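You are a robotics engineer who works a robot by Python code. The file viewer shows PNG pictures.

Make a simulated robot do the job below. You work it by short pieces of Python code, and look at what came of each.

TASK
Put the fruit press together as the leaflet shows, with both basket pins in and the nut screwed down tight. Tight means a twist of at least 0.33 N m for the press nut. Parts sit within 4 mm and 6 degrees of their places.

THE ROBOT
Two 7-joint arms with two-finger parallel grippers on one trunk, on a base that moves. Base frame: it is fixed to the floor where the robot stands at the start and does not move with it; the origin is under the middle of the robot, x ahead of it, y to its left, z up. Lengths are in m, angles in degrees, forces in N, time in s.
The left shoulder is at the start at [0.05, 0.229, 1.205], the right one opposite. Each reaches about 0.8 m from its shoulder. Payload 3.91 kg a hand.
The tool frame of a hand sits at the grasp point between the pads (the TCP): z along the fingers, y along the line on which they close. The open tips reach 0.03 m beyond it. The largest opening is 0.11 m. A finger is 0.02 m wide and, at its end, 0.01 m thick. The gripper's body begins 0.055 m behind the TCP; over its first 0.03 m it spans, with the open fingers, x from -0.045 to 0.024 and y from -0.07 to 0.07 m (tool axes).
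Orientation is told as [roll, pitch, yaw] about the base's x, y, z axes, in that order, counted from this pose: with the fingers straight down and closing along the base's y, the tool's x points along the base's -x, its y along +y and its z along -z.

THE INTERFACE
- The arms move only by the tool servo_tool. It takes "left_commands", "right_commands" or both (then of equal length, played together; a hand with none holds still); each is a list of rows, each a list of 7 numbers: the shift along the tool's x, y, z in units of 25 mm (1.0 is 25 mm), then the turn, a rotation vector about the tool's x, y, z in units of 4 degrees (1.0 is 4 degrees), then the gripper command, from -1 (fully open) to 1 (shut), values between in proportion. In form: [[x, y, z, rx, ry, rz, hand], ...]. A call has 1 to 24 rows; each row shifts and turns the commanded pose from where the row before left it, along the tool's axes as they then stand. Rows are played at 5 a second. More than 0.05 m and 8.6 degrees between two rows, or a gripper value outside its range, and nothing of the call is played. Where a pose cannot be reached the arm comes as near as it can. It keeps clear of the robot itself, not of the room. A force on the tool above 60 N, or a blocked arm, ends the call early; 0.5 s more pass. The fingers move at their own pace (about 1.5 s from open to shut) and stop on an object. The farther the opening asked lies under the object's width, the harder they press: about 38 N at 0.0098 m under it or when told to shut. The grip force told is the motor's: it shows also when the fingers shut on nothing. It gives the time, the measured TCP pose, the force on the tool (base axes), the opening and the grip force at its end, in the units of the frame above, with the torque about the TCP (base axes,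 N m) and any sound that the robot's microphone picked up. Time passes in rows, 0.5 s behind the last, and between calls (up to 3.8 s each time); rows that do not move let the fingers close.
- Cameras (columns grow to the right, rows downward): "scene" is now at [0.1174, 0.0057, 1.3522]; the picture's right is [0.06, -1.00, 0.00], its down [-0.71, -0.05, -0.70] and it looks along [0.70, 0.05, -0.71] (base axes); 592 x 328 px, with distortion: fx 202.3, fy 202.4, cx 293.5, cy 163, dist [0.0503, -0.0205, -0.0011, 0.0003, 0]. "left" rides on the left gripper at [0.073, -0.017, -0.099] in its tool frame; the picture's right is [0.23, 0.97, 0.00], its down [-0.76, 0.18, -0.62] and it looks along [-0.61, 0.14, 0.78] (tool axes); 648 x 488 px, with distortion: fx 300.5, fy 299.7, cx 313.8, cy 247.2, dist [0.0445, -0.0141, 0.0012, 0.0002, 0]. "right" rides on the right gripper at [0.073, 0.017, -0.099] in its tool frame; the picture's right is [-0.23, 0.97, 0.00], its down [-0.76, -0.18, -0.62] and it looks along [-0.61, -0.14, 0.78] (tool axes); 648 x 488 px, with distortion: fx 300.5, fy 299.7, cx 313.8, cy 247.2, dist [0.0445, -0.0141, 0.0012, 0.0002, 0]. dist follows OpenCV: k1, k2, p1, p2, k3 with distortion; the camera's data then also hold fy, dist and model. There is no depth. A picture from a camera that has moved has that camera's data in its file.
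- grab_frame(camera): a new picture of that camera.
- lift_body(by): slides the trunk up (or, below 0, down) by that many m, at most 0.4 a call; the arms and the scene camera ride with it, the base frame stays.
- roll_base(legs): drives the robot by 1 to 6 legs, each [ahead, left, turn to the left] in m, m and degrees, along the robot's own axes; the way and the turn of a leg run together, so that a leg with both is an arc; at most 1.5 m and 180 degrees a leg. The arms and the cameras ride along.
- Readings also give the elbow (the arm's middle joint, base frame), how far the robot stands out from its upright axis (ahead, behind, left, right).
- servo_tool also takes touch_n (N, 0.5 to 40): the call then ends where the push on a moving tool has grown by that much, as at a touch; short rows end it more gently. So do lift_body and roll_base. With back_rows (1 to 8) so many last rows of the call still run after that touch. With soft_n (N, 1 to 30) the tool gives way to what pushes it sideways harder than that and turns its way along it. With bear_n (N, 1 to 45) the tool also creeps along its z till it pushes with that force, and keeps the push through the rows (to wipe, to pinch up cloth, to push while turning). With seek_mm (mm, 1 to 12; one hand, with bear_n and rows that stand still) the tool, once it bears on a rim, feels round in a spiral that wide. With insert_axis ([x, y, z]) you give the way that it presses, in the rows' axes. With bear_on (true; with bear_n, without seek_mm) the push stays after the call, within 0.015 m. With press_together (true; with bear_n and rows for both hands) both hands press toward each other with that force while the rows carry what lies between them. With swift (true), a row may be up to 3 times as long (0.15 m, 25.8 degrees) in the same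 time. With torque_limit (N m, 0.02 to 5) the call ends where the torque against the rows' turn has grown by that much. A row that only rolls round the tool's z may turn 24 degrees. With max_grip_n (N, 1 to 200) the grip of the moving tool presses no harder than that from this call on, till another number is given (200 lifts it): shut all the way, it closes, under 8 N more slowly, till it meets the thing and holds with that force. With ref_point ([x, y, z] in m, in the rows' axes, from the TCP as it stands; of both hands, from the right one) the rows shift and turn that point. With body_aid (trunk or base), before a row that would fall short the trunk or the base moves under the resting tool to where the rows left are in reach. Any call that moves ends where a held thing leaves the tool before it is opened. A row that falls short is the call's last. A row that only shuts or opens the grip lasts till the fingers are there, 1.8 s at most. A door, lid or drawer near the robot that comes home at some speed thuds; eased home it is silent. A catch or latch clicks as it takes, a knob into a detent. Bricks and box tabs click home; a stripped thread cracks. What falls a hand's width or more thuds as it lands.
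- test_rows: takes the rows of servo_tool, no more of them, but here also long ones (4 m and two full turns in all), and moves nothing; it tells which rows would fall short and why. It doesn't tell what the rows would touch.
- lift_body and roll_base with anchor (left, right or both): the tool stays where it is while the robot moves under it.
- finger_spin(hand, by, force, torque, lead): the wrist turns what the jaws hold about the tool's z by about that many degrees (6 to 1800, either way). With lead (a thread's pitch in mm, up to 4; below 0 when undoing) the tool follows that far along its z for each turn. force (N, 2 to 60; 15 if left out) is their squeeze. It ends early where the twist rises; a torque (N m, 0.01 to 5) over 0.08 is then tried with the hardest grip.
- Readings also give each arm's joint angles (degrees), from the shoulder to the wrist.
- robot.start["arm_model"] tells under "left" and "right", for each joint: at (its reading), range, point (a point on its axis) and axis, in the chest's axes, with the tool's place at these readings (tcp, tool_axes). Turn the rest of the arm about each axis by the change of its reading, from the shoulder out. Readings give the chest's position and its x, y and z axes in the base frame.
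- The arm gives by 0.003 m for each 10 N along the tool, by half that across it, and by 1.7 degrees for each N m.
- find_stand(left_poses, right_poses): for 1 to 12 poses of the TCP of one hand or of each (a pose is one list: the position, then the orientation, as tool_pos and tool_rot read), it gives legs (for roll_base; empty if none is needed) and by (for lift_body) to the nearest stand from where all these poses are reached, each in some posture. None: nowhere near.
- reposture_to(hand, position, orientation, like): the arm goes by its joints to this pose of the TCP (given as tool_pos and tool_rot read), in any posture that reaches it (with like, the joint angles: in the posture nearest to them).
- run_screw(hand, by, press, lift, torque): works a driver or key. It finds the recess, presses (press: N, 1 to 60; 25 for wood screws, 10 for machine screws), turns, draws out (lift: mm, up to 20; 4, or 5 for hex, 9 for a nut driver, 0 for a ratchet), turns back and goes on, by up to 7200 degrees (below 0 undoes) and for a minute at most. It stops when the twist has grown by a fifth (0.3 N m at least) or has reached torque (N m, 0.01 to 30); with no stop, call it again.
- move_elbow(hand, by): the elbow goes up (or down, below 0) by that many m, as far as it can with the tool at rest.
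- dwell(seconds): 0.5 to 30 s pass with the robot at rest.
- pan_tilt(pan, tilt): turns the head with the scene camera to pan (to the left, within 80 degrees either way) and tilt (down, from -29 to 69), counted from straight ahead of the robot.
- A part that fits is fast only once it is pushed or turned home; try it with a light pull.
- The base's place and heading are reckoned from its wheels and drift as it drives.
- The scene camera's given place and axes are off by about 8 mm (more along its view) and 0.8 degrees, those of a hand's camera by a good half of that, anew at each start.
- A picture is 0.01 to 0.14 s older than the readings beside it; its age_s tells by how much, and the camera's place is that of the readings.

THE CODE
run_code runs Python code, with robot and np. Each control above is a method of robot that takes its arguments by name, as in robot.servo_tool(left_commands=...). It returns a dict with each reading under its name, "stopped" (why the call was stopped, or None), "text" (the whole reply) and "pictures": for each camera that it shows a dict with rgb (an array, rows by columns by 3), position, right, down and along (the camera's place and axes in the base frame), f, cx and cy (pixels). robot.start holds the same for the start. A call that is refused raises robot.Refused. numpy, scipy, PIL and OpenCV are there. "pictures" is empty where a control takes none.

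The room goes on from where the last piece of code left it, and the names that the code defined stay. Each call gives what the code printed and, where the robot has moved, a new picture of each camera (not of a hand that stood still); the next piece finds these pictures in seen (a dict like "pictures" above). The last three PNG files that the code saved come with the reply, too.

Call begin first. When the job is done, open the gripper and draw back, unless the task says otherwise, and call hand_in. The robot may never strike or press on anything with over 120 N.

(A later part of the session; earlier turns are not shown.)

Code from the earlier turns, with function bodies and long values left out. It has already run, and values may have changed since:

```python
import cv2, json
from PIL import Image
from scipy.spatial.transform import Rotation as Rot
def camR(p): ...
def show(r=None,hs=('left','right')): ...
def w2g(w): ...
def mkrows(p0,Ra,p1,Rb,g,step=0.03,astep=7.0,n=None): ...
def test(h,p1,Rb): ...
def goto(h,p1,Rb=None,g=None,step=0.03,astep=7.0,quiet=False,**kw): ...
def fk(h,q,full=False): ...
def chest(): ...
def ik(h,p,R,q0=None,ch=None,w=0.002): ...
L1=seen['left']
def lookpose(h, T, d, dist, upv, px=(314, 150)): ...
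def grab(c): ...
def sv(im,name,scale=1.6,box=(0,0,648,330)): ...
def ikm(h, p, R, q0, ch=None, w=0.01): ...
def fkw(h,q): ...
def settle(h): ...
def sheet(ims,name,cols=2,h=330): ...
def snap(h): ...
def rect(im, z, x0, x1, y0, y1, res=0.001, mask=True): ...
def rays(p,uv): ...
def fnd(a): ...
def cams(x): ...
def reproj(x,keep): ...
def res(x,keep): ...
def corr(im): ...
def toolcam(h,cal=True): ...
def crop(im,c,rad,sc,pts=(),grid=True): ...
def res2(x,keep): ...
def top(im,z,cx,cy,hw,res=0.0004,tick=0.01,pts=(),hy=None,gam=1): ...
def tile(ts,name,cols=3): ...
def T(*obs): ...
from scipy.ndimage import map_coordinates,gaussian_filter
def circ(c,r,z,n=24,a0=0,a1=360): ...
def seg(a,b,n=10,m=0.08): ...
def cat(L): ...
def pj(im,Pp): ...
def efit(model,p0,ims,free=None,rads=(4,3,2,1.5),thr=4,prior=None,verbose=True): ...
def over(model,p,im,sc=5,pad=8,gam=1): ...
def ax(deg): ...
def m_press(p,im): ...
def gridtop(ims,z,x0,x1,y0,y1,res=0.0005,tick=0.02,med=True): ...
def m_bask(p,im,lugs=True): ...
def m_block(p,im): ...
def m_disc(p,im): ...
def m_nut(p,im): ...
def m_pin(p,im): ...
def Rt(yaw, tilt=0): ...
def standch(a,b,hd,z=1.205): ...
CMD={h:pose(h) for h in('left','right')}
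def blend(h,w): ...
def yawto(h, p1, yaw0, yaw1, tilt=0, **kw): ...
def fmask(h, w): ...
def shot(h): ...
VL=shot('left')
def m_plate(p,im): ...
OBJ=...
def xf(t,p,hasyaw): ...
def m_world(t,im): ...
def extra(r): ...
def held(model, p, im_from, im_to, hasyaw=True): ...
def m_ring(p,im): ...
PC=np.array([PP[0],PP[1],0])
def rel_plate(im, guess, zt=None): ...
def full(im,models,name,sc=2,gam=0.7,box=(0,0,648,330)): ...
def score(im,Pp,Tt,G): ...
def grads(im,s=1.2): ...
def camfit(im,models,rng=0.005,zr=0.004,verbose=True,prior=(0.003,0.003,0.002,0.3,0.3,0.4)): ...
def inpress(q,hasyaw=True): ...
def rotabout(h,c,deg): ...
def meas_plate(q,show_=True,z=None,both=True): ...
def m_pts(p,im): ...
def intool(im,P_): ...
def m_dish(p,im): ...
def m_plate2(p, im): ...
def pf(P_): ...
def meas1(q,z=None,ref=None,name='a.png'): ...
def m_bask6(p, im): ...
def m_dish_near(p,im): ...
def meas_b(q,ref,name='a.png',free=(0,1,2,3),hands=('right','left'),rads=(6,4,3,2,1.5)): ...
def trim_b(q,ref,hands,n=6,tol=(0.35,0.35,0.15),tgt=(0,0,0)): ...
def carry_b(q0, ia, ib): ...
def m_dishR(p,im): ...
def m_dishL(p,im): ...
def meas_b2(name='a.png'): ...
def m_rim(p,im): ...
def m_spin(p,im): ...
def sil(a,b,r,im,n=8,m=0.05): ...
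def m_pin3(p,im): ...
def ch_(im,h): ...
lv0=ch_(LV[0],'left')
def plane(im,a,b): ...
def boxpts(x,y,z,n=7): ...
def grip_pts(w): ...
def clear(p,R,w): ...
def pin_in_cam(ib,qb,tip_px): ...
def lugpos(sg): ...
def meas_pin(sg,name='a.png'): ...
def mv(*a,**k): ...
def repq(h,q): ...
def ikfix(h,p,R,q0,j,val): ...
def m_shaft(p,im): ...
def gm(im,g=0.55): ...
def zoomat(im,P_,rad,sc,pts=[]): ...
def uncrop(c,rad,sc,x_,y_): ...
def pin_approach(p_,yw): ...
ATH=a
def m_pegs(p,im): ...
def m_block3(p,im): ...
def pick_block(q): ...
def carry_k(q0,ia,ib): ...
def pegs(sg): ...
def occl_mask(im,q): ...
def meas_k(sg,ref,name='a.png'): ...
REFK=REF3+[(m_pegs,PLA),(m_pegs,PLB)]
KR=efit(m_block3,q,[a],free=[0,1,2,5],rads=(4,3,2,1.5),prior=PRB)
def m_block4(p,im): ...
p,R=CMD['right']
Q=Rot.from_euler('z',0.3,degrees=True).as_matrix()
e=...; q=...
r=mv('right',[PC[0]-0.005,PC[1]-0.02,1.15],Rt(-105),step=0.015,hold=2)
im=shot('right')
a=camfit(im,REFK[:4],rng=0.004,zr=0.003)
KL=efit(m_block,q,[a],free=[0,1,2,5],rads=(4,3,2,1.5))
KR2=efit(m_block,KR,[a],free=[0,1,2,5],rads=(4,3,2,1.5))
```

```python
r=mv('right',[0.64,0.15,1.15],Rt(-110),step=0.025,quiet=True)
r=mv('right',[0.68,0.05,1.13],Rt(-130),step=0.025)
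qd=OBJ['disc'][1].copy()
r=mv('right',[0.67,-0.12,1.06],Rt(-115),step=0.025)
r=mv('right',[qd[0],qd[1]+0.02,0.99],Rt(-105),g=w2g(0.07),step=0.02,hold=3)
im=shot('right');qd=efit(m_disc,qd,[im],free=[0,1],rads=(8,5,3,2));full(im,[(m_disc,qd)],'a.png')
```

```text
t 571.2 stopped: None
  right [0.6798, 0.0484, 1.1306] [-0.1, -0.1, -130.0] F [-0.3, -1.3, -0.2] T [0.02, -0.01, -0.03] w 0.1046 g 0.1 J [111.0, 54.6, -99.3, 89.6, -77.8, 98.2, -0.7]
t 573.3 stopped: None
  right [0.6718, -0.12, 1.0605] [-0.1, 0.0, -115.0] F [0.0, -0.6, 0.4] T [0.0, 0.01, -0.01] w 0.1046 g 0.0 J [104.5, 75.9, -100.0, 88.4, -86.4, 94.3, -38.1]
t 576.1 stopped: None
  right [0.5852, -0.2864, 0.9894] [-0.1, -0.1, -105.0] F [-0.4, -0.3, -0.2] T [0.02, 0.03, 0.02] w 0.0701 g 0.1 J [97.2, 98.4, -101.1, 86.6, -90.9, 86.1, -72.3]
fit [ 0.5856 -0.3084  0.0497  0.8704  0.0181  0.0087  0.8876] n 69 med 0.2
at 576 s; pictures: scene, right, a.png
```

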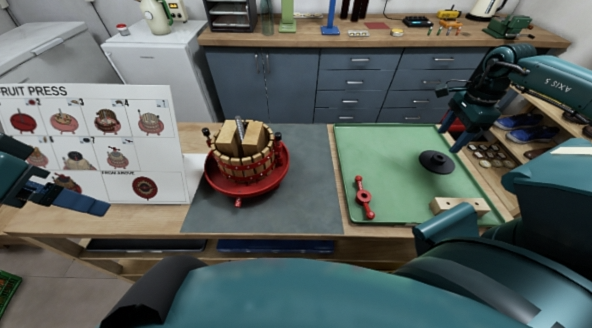

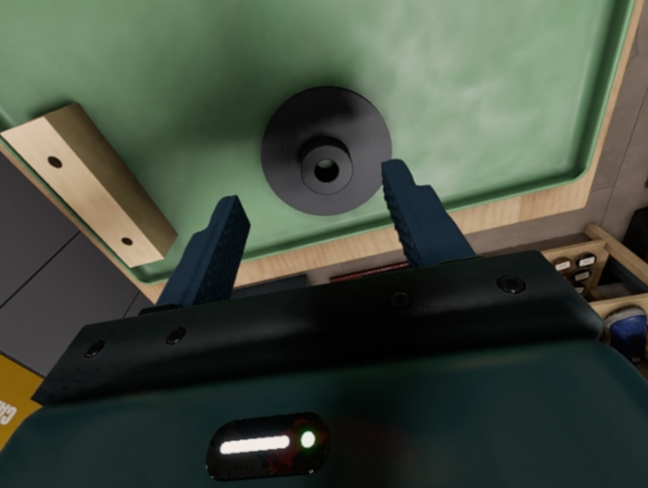

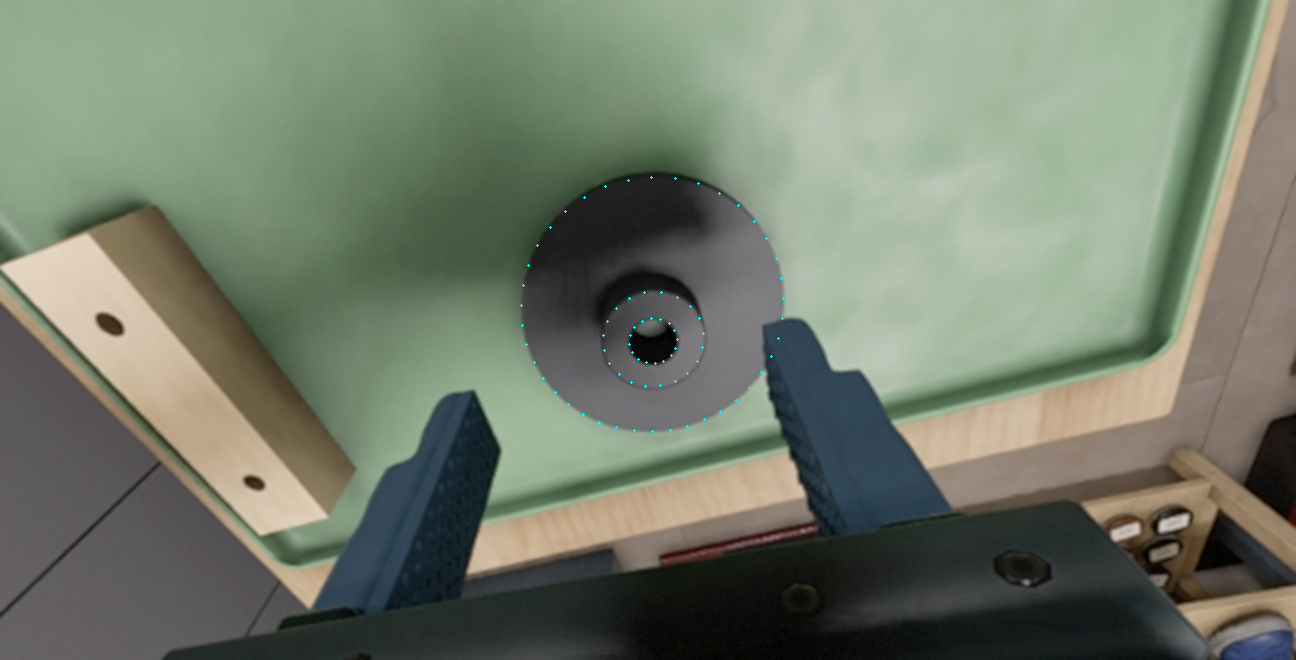

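```python
def m_disc2(p,im):
    cx,cy,dz=p[:3];return m_disc([cx,cy,0.0497,0.8704+dz,0.0181,0.0087,0.8876+dz],im)
r=mv('right',[qd[0],qd[1],0.935],Rt(-105),step=0.01,hold=2)
im=shot('right');qq=efit(m_disc2,[qd[0],qd[1],0],[im],rads=(5,3,2),prior=[0.005,0.005,0.001]);e=intool(im,[qq[0],qq[1],0.8876+qq[2]]);print(e)
assert np.abs(e[:2]).max()<0.004
r=mv('right',d=im['tR']@[e[0],e[1],e[2]-0.0185],step=0.004,touch_n=4,hold=2)
im=shot('right');qq=efit(m_disc2,qq,[im],rads=(5,3,2),prior=[0.005,0.005,0.001]);e=intool(im,[qq[0],qq[1],0.8876+qq[2]]);print(e)
full(im,[(m_disc2,qq)],'a.png',3,box=(150,60,520,330))
```

```text
t 577.8 stopped: None
  right [0.5872, -0.3107, 0.9329] [-0.2, -0.1, -105.0] F [-0.4, -0.1, -0.4] T [-0.02, 0.02, 0.02] w 0.0701 g 0.0 J [91.6, 95.9, -107.1, 79.7, -87.4, 74.9, -77.1]
fit [ 0.5864 -0.3092  0.0002] n 65 med 0.28
[ 0.0009 -0.0005  0.0449]
t 579.8 stopped: None
  right [0.5857, -0.3082, 0.9084] [-0.1, -0.1, -105.0] F [0.9, 0.2, 0.1] T [0.0, -0.01, -0.01] w 0.0701 g 0.0 J [88.9, 94.5, -109.6, 78.7, -85.7, 69.8, -77.1]
fit [ 0.5861 -0.3084  0.0005] n 60 med 0.27
[-0.0003  0.0005  0.0201]
at 580 s; pictures: scene, right, a.png
```

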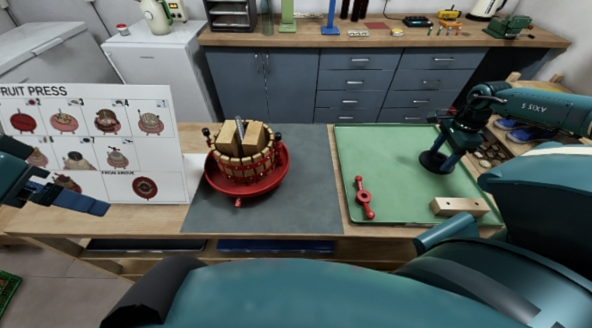

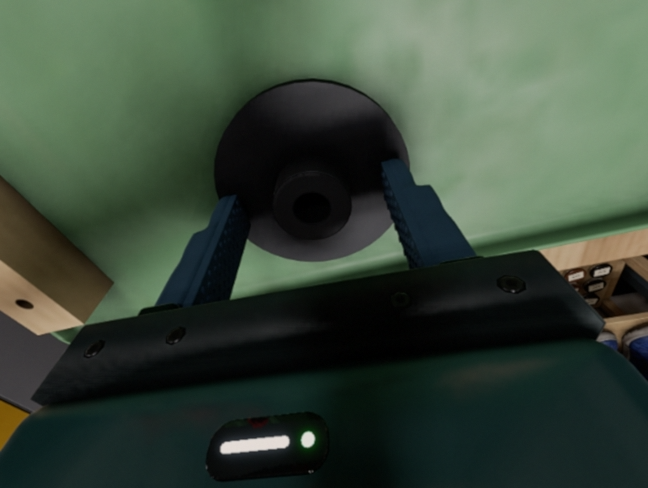

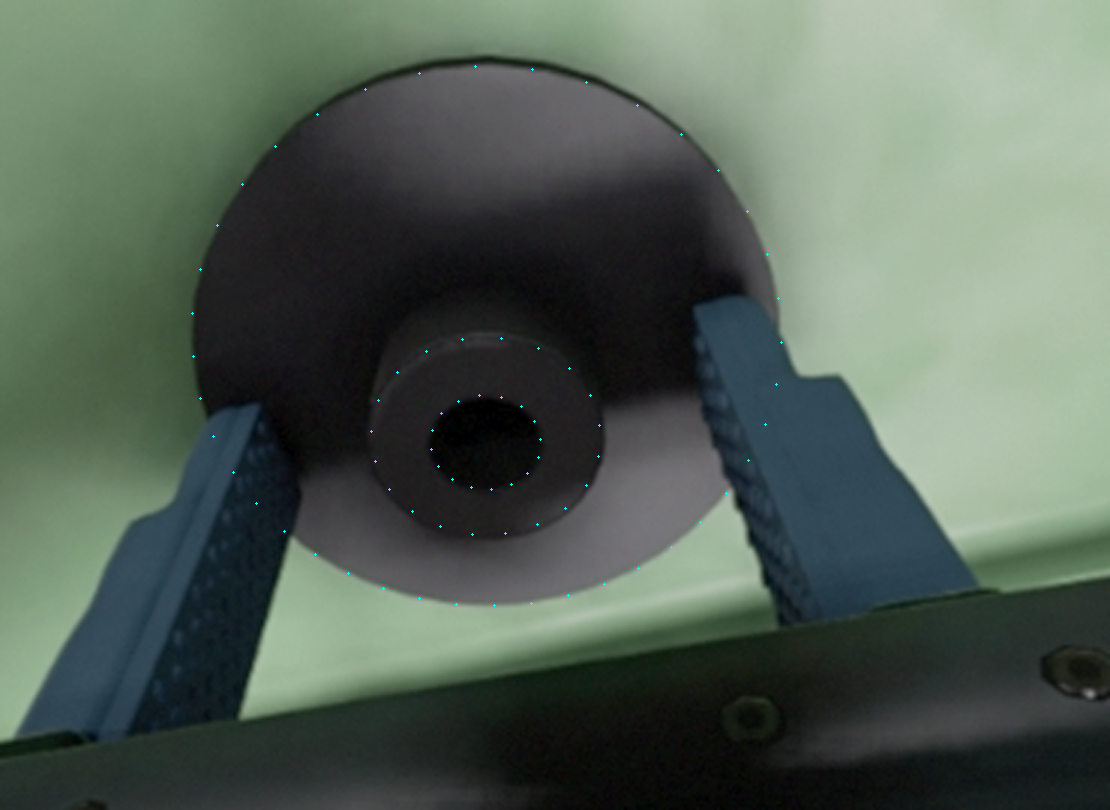

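```python
r=mv('right',d=[0,0,-0.0015],step=0.0015,touch_n=4,hold=1)
r=mv('right',g=w2g(0.022),max_grip_n=35,hold=7)
i0=shot('right');d0=efit(m_disc2,qq,[i0],rads=(5,3,2),prior=[0.005,0.005,0.001]);print('gripped',intool(i0,[d0[0],d0[1],0.8876+d0[2]]))
def carry_p(X_,ia,ib):
    Q=camR(ib)@np.linalg.inv(camR(ia));return Q@(np.array(X_)-ia['position'])+ib['position']
def carry_d(ib):
    t=carry_p([d0[0],d0[1],0.8876+d0[2]],i0,ib);b=carry_p([d0[0],d0[1],0.8625+d0[2]],i0,ib);return np.r_[t[:2],t[2]-0.8876],b
r=mv('right',d=[0,0,0.02],step=0.005,hold=3)
i1=shot('right');tile([full(i0,[(m_disc2,d0)],None,3,box=(150,60,520,330)),full(i1,[(m_disc2,carry_d(i1)[0])],None,3,box=(150,60,520,330))],'a.png',1)
```

```text
t 580.4 stopped: None
  right [0.5855, -0.3081, 0.9065] [-0.1, -0.1, -105.0] F [0.8, -0.4, 0.3] T [-0.02, 0.0, -0.02] w 0.0701 g 0.1 J [88.8, 94.5, -109.7, 78.7, -85.7, 69.6, -77.1]
t 582.8 stopped: None
  right [0.5853, -0.3081, 0.9065] [-0.1, -0.1, -105.0] F [-0.8, 0.3, 1.4] T [-0.02, -0.22, 0.03] w 0.0376 g 37.9 J [88.8, 94.5, -109.7, 78.7, -85.7, 69.6, -77.1]
fit [ 0.5853 -0.3081  0.    ] n 48 med 0.22
gripped [-0.0002  0.      0.0193]
t 584.3 stopped: None
  right [0.5864, -0.3081, 0.9245] [-0.1, -0.1, -105.0] F [0.1, 0.3, -5.0] T [-0.01, 0.01, 0.02] w 0.0376 g 37.9 J [89.7, 95.7, -107.0, 80.1, -87.0, 73.2, -76.7]
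at 584 s; pictures: scene, right, a.png
```

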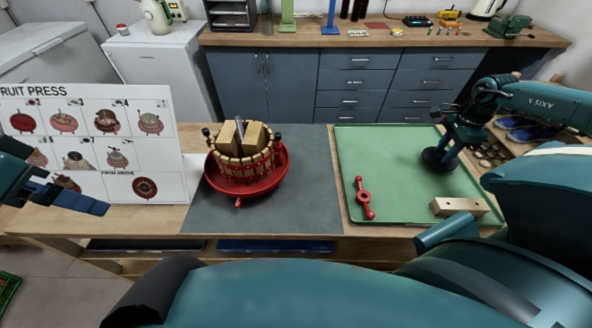

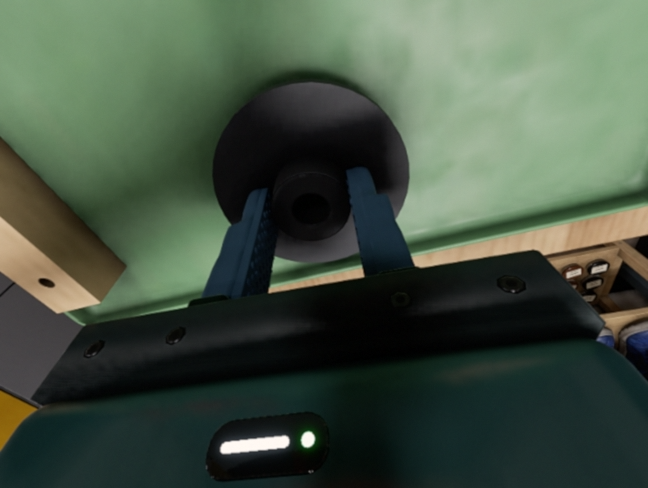

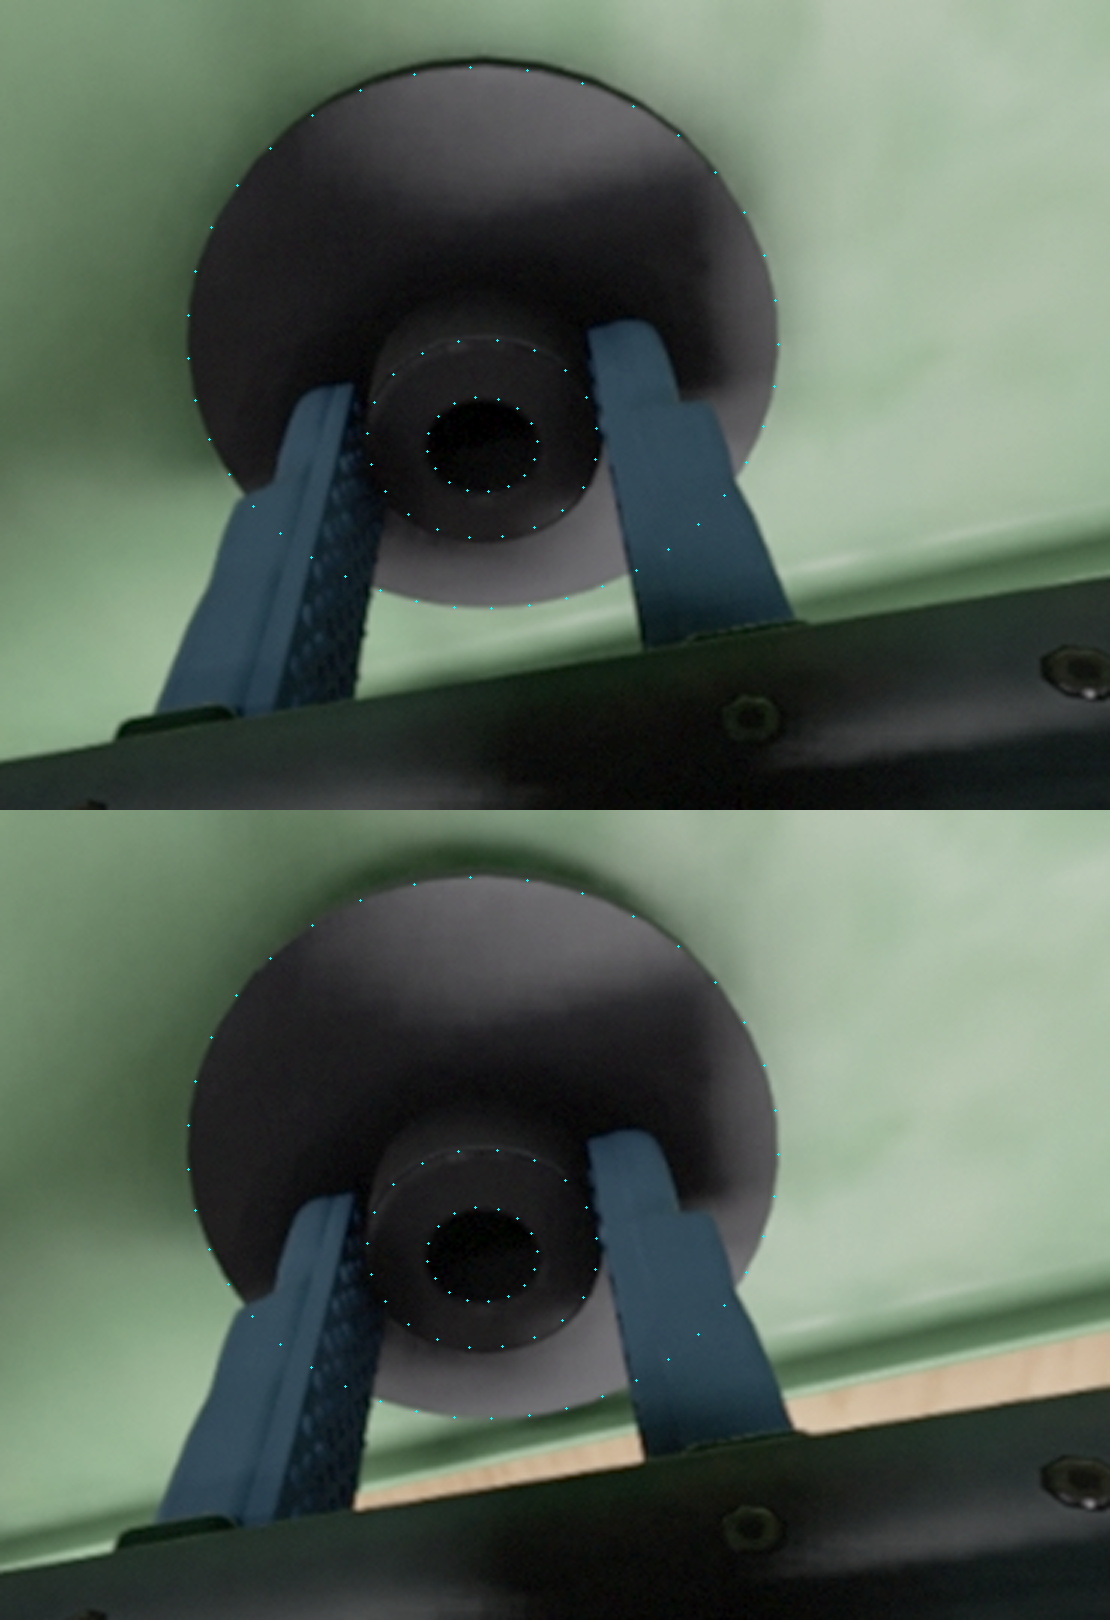

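```python
r=mv('right',[0.60,-0.30,0.97],Rt(-105),step=0.012)
r=mv('right',[0.68,-0.20,1.02],Rt(-105),step=0.015)
assert r['right_joint angles'][0]>60
r=mv('right',[0.66,0.05,1.13],Rt(-105),step=0.02)
r=mv('right',[PC[0]-0.01,PC[1]-0.04,1.15],Rt(-105),step=0.02)
r=mv('right',[PC[0],PC[1],1.13],Rt(-105),step=0.008,hold=2,touch_n=4)
REFD=REFK[:4]+[(m_block,KL),(m_block,KR2)]
def meas_d(name='a.png'):
    im=shot('right');dd,b=carry_d(im)
    pts=np.vstack([circ(dd[:2],0.052,b[2],24)[0],circ(dd[:2],0.052,b[2]+0.009,24)[0]])
    m=im['mask'].copy();cv2.fillConvexPoly(m,cv2.convexHull(np.round(pj(im,pts)).astype(np.int32)),0);im=dict(im);im['mask']=m
    a=camfit(im,REFD,rng=0.004,zr=0.003,verbose=False);dd,b=carry_d(a);e=b-np.r_[PC[:2],1.064]
    print('disc bottom - spindle top',(e*1e3).round(1),'boss top',((np.r_[dd[:2]-PC[:2]])*1e3).round(1),'corr',(a['dt'][:3]*1e3).round(1),a['dt'][3:].round(2))
    if name: full(a,REFD+[(m_disc2,dd)],name)
    return e,a
e,a=meas_d()
```

```text
t 585.5 stopped: None
  right [0.5985, -0.3006, 0.9703] [-0.2, -0.1, -105.0] F [0.1, 0.1, -6.1] T [0.01, 0.0, -0.01] w 0.0376 g 37.8 J [92.1, 95.3, -100.5, 80.8, -88.9, 81.8, -75.2]
t 588.0 stopped: None
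  right [0.6819, -0.2003, 1.0192] [-0.1, -0.1, -105.1] F [0.3, -0.1, -5.0] T [0.04, 0.0, 0.03] w 0.0376 g 37.9 J [93.8, 79.1, -94.3, 77.5, -89.2, 89.8, -62.2]
t 591.4 stopped: None
  right [0.6615, 0.0511, 1.1319] [-0.2, -0.1, -105.0] F [-0.1, 0.8, -6.1] T [-0.03, 0.02, -0.02] w 0.0376 g 37.8 J [106.1, 56.9, -91.3, 94.9, -80.0, 101.5, -21.7]
t 594.0 stopped: None
  right [0.648, 0.2366, 1.1506] [0.1, 0.3, -105.0] F [0.4, 0.6, -6.0] T [-0.02, 0.02, -0.01] w 0.0376 g 38.3 J [106.6, 28.5, -90.8, 83.3, -76.4, 98.4, -4.9]
t 596.4 stopped: None
  right [0.6582, 0.2794, 1.1305] [0.1, 0.3, -105.0] F [-0.4, 0.7, -5.5] T [-0.01, 0.0, 0.0] w 0.0376 g 37.5 J [104.2, 21.2, -91.6, 76.0, -78.1, 96.3, -5.3]
disc bottom - spindle top [ 0.3  1.3 22. ] boss top [0.1 1.3] corr [ 0.4  0.7 -0. ] [-0.18 -0.15 -0.09]
at 596 s; pictures: scene, right, a.png
```

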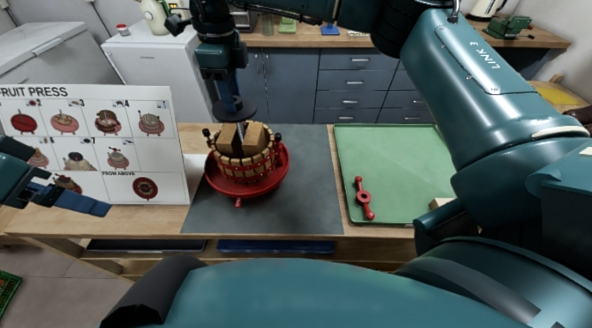

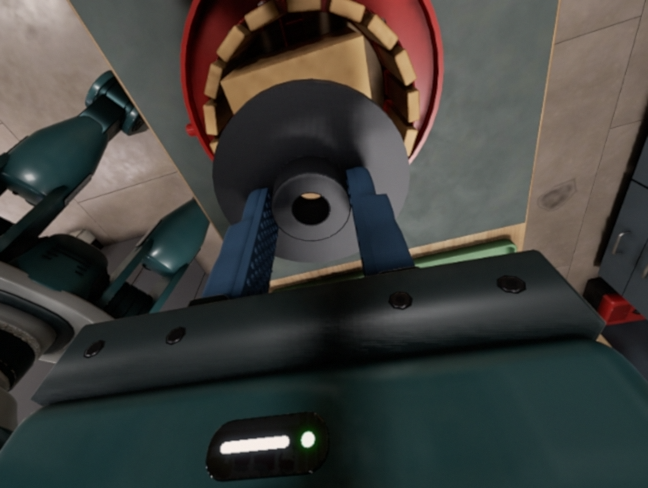

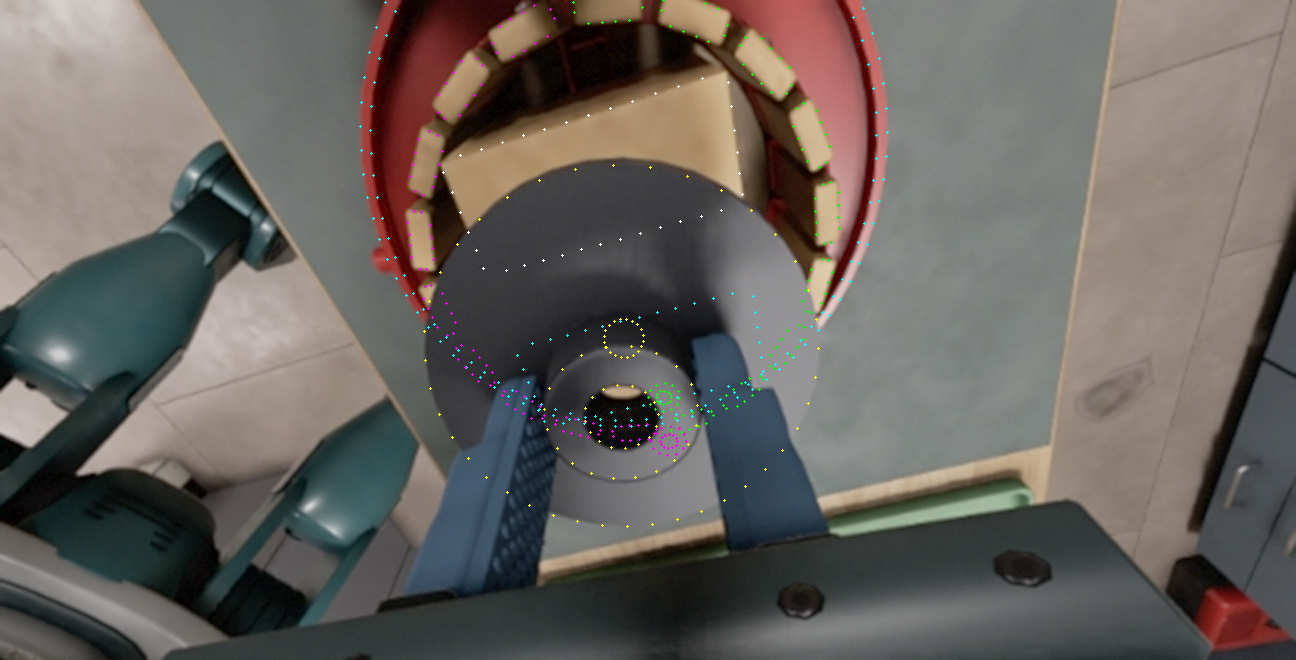

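```python
r=mv('right',d=[-e[0]*0.6,-e[1]*0.6,-(e[2]-0.004)],step=0.003,hold=2,touch_n=4)
e,a=meas_d(None)
for it in range(3):
    if np.hypot(*e[:2])<0.0007: break
    r=mv('right',d=[-e[0]*0.6,-e[1]*0.6,0],step=0.002,hold=2,quiet=True)
    e,a=meas_d(None)
dd,b=carry_d(a)
full(a,[(m_disc2,dd)],'a.png',4,box=(190,60,440,280))
```

```text
t 598.4 stopped: None
  right [0.6575, 0.2781, 1.1123] [0.2, -0.2, -104.9] F [-0.7, -0.4, -4.9] T [0.01, 0.01, 0.0] w 0.0376 g 38.2 J [102.6, 21.6, -92.5, 77.2, -79.2, 94.8, -4.8]
disc bottom - spindle top [-0.4 -0.2  3.4] boss top [-0.6 -0.1] corr [ 0.2 -0.  -0.6] [-0.16 -0.19 -0.13]
at 598 s; pictures: scene, right, a.png
```

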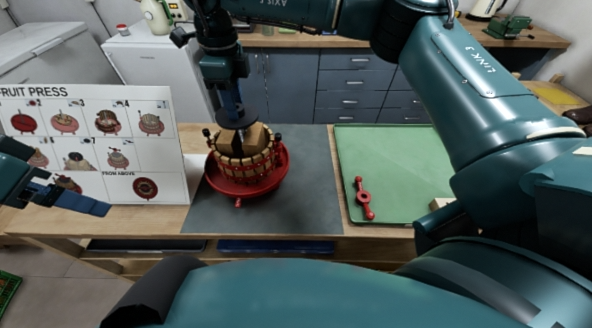

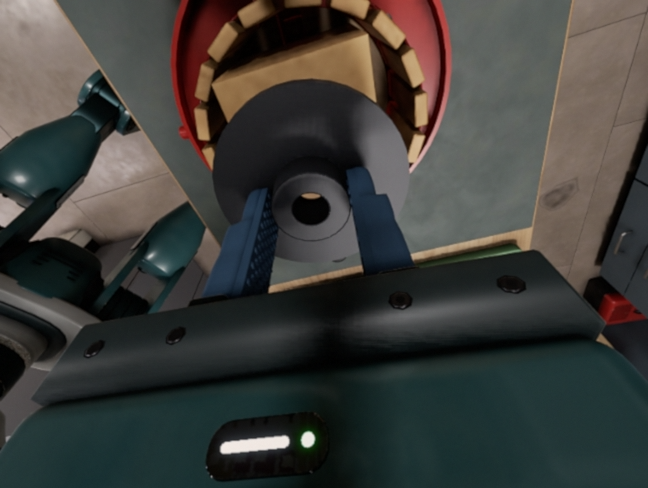

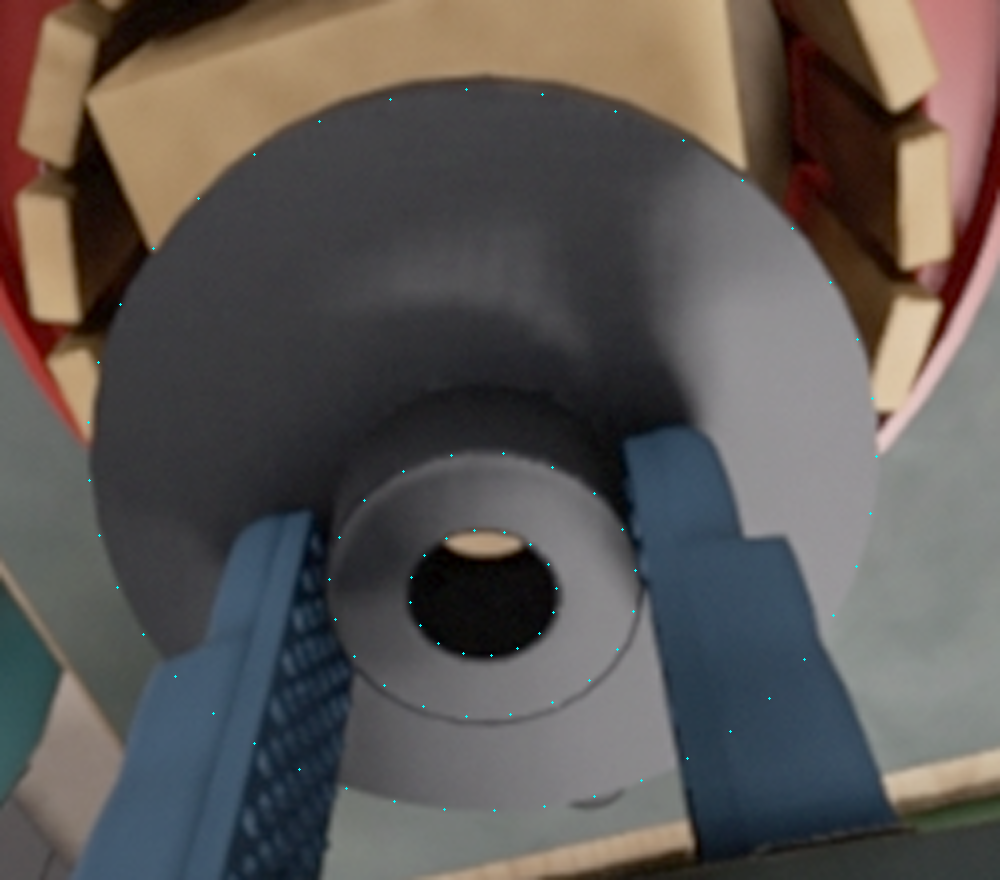

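```python
r=mv('right',d=[0,0,-0.018],step=0.0015,hold=2,touch_n=4);print(extra(r))
e,a=meas_d(None)
if not r['stopped']:
    r=mv('right',d=[-e[0]*0.5,-e[1]*0.5,-(e[2]+0.044+0.002)],step=0.0015,hold=2,touch_n=4);print(extra(r))
    e,a=meas_d(None)
dd,b=carry_d(a)
full(a,[(m_disc2,dd)],'a.png',4,box=(190,60,440,280))
```

```text
t 601.4 stopped: None
  right [0.6571, 0.2781, 1.0924] [0.2, -0.2, -104.9] F [0.6, -0.4, -6.9] T [0.0, 0.04, 0.01] w 0.0376 g 37.4 J [100.9, 21.9, -93.2, 78.2, -80.4, 93.1, -4.3]
[]
disc bottom - spindle top [ -0.7   0.3 -15. ] boss top [-0.9  0.4] corr [0.6 0.4 1. ] [-0.17 -0.11  0.01]
   >> ["stopped in row 22 (right hand): the force on the tool changed by as much as was asked; the commanded pose now lies on the row's line, as far along as the tool got"]
t 606.4 stopped: stopped in row 22 (right hand): the force on the tool changed by as much as was asked; the commanded pose now lies on the row's line, as far along as the tool got
  right [0.6574, 0.2768, 1.0654] [0.1, -0.2, -104.9] F [-0.8, -0.5, -4.5] T [0.02, 0.02, 0.0] w 0.0376 g 37.9 J [98.4, 22.1, -94.3, 78.9, -82.3, 90.5, -4.1]
["stopped in row 22 (right hand): the force on the tool changed by as much as was asked; the commanded pose now lies on the row's line, as far along as the tool got"]
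disc bottom - spindle top [  0.2   0.4 -42.6] boss top [0.  0.5] corr [0.7 1.1 0.8] [-0.07 -0.11  0.04]
at 606 s; pictures: scene, right, a.png
```

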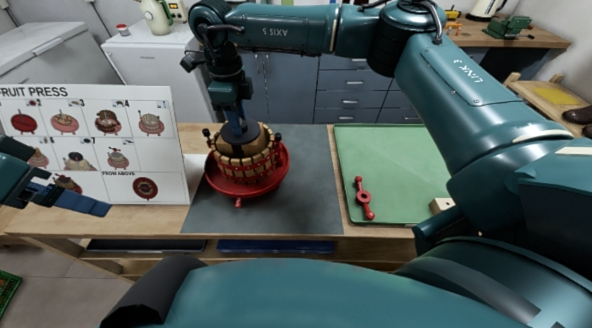

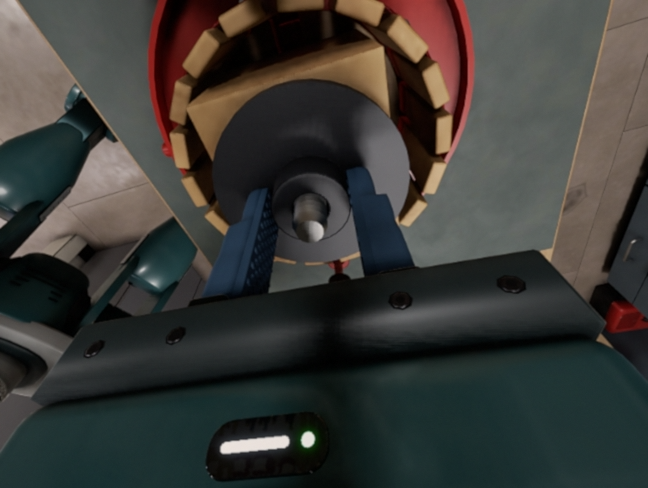

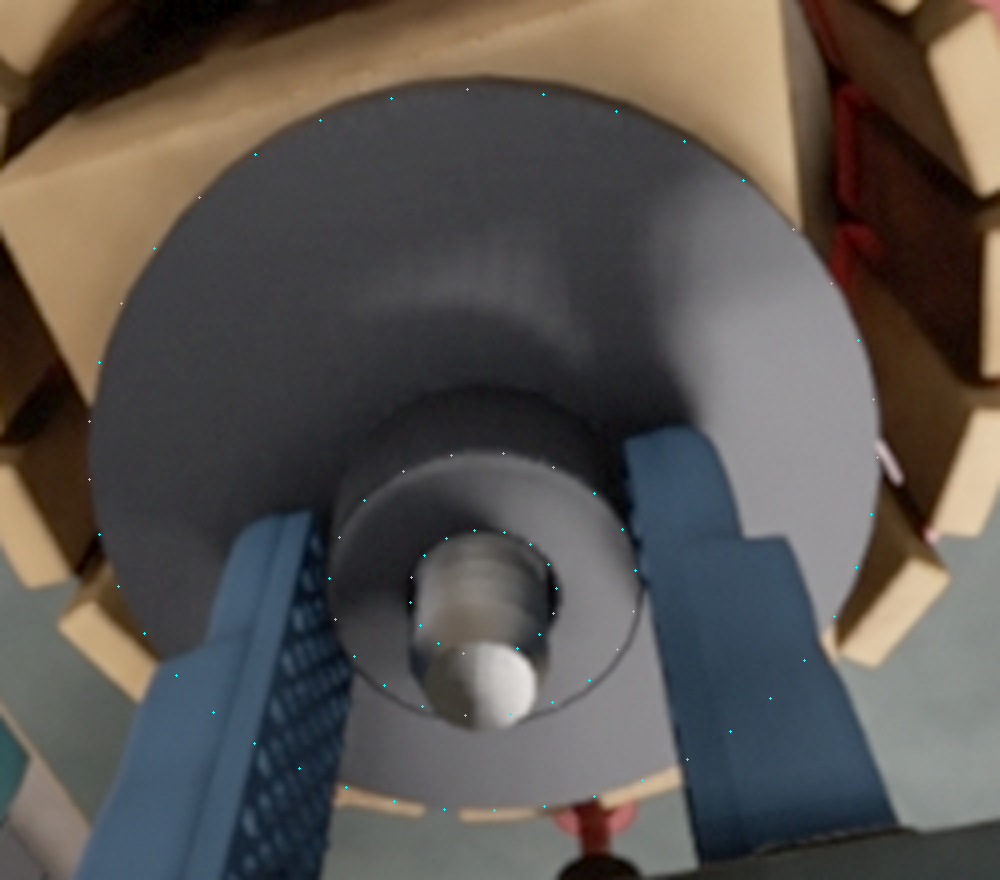

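```python
r=mv('right',d=[0,0,-0.001],step=0.001,hold=3)
if r['right_force'][2]<-2: r=mv('right',d=[0,0,-0.001],step=0.001,hold=3)
r=mv('right',g=w2g(0.065),hold=5)
r=mv('right',d=[0,0,0.05],step=0.008,hold=2)
im=shot('right');a=camfit(im,REFK[:4],rng=0.004,zr=0.003)
DS=efit(m_disc2,[PC[0],PC[1],0.1575],[a],rads=(4,3,2));print(pf(np.r_[DS[:2],0]),'boss top',0.8876+DS[2])
full(a,REFK[:4]+[(m_disc2,DS)],'a.png',3,box=(130,0,500,290))
```

```text
t 607.3 stopped: None
  right [0.6575, 0.2765, 1.0653] [0.0, -0.2, -105.0] F [1.3, 1.5, -1.6] T [0.01, 0.1, -0.01] w 0.0376 g 37.7 J [98.3, 22.2, -94.3, 78.9, -82.2, 90.5, -4.2]
t 609.5 stopped: None
  right [0.6575, 0.2764, 1.0652] [0.0, -0.3, -105.0] F [-0.6, 0.3, -0.6] T [-0.02, 0.03, 0.01] w 0.0646 g 0.1 J [98.3, 22.2, -94.3, 78.8, -82.3, 90.5, -4.2]
t 611.4 stopped: None
  right [0.6591, 0.2777, 1.1164] [0.0, -0.3, -105.0] F [-0.9, 0.0, 0.5] T [-0.03, 0.0, -0.03] w 0.0646 g 0.1 J [102.5, 21.2, -91.8, 76.4, -79.3, 95.6, -5.1]
camera correction mm/deg [ 0.1208  0.5824 -0.0424 -0.1444 -0.1954  0.0526]
fit [0.6592 0.2784 0.16  ] n 68 med 0.3
[0.63 0.6 ] boss top 1.0475613735207718
at 611 s; pictures: scene, right, a.png
```

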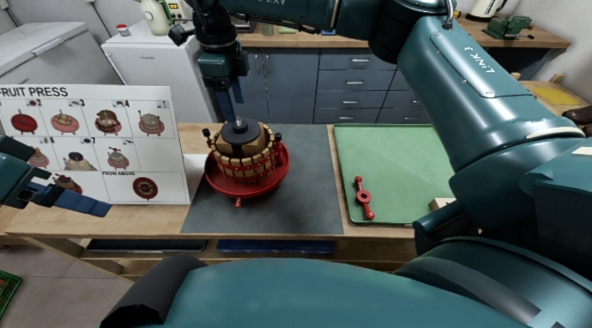

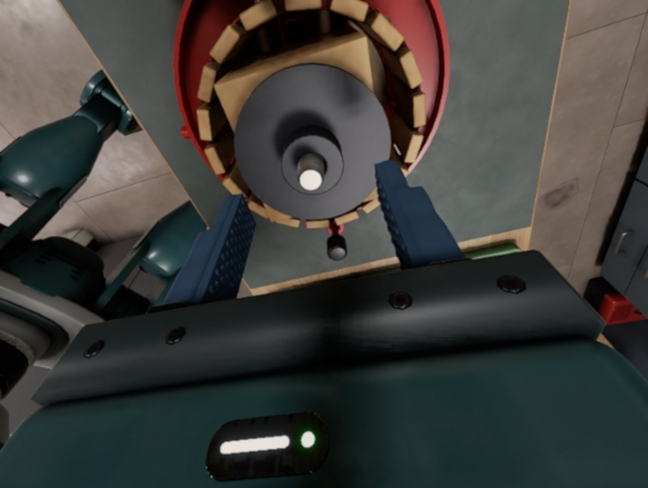

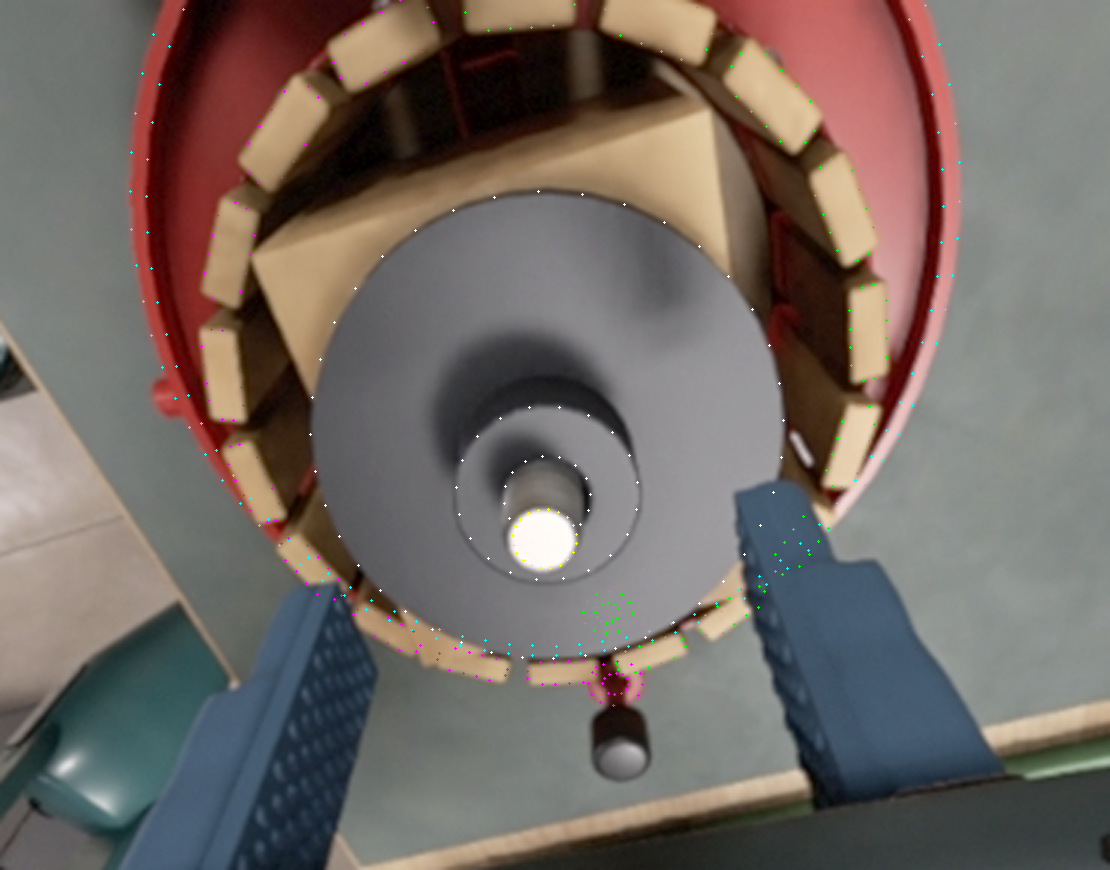

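```python
r=mv('right',[0.64,0.15,1.15],Rt(-105),step=0.025,quiet=True)
qn=OBJ['nut'][1].copy()
r=mv('right',[0.56,0.08,1.10],Rt(-98),step=0.02)
r=mv('right',[qn[0],qn[1]+0.02,1.00],Rt(-98),step=0.02,hold=2)
im=shot('right');qn=efit(m_nut,qn,[im],free=[0,1,2],rads=(8,5,3,2));full(im,[(m_nut,qn)],'a.png')
print(CMD['left'])
import os;print([f for f in os.listdir('.') if f.endswith('png')],os.getcwd())
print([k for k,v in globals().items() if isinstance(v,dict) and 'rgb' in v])
```

```text
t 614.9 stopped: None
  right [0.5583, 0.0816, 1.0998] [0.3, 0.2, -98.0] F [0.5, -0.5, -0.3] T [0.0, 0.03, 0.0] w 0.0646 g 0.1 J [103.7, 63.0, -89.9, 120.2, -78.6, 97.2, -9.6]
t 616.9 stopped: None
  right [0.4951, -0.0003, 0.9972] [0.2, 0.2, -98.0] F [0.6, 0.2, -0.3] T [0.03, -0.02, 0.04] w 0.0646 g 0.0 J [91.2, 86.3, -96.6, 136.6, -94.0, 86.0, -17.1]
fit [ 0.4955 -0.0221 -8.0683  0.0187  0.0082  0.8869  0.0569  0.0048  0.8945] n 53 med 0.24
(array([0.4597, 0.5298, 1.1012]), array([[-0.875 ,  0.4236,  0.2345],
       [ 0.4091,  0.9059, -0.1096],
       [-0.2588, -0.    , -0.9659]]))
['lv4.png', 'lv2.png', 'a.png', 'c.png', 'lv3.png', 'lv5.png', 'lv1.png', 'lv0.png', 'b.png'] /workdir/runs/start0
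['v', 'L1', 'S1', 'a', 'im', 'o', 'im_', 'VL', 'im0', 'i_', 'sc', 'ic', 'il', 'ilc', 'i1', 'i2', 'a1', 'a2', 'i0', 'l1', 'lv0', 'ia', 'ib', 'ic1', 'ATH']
at 617 s; pictures: scene, right, a.png
```

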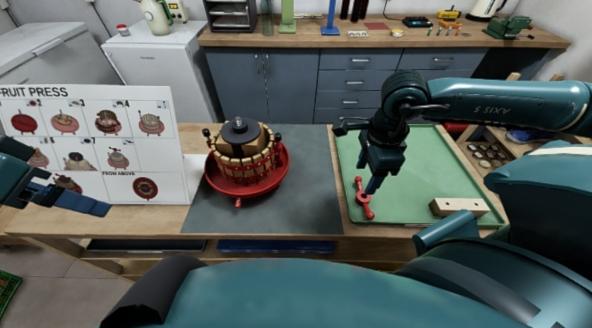

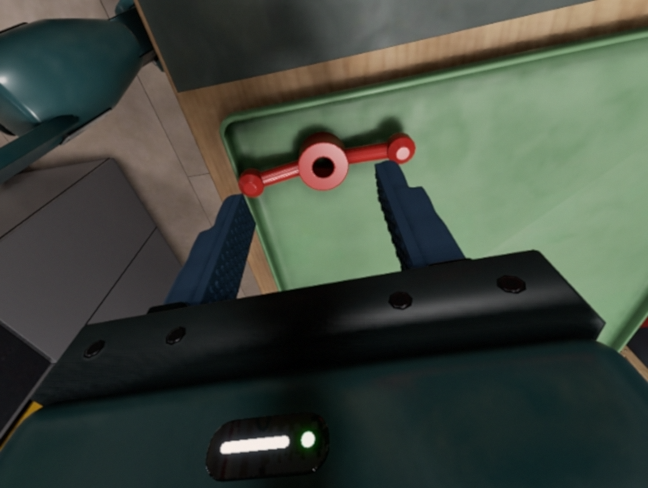

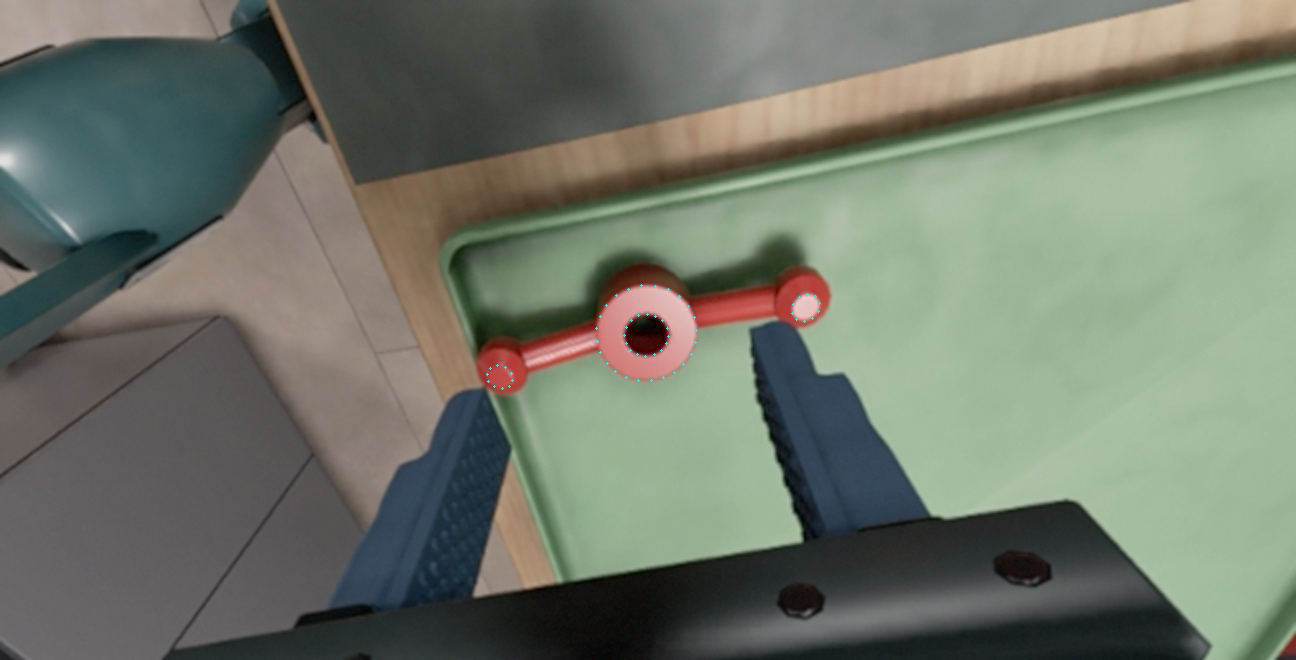

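```python
tile([full(L1,[],None,1,1.0,(0,0,648,488)),full(VL,[],None,1,1.0,(0,0,648,488)),full(lv0,[],None,1,1.0,(0,0,648,488)),full(ATH,[],None,1,1.0,(0,0,648,488))],'a.png',2)
```

```text
at 617 s; pictures: a.png
```

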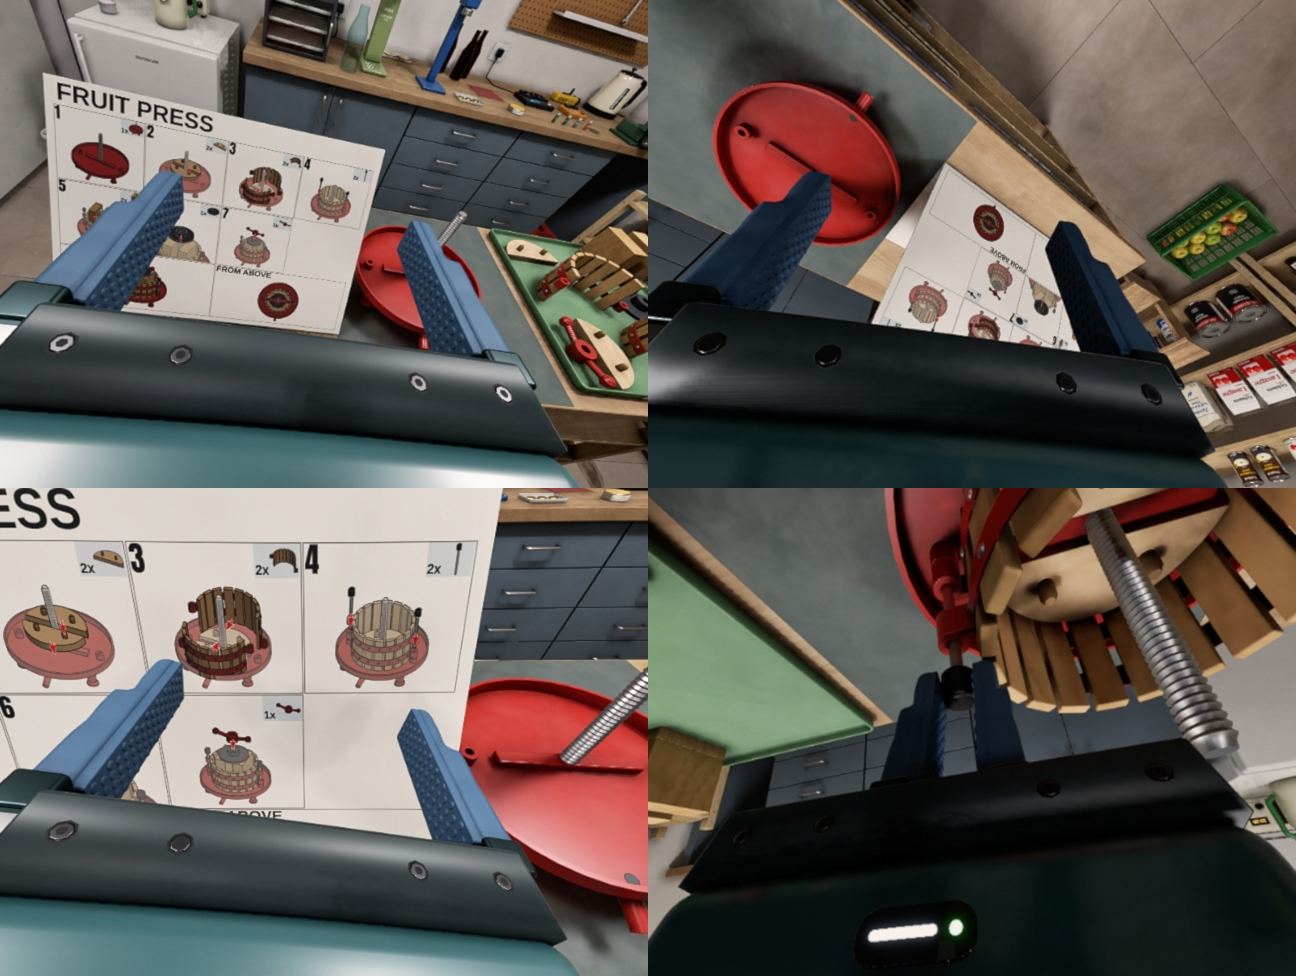

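```python
im=ATH;v=im['position']-PC;a0=np.arctan2(v[1],v[0])
zs=np.arange(1.068,0.99,-0.0001);an=a0+np.radians(np.arange(-75,75.1,0.5))
Z,A=np.meshgrid(zs,an,indexing='ij');X_=np.stack([PC[0]+0.007*np.cos(A),PC[1]+0.007*np.sin(A),Z],-1).reshape(-1,3)
uv=pj(im,X_).reshape(Z.shape+(2,)).astype('f4');o=cv2.remap(im['rgb'],uv[...,0],uv[...,1],cv2.INTER_CUBIC)
o=np.ascontiguousarray(o)
for z in np.arange(1.0,1.066,0.01): k=int((1.068-z)/0.0001);cv2.line(o,(0,k),(15,k),(0,255,255),1)
c_=cv2.resize(lv0['rgb'][205:320,175:305],None,fx=6.7,fy=6.7,interpolation=cv2.INTER_CUBIC)
H_=max(o.shape[0],c_.shape[0]);W=np.zeros((H_,o.shape[1]+c_.shape[1],3),'u1');W[:o.shape[0],:o.shape[1]]=o;W[:c_.shape[0],o.shape[1]:]=c_
Image.fromarray(W).save('a.png')
g=o.astype('f4').mean(2)[100:600]
for j in (100,130,150,170,200):
    s=g[:,j-5:j+5].mean(1);s=s-gaussian_filter(s,30);ps=np.arange(1.5,6,0.01);F=[np.sum(s*np.hanning(len(s))*np.exp(-2j*np.pi*np.arange(len(s))*0.1/p_)) for p_ in ps];k=np.argmax(np.abs(F));print(j,ps[k].round(2),np.degrees(np.angle(F[k])).round())
```

```text
100 4.01 135.0
130 3.99 103.0
150 4.02 123.0
170 4.03 144.0
200 4.02 146.0
at 617 s; pictures: a.png
```

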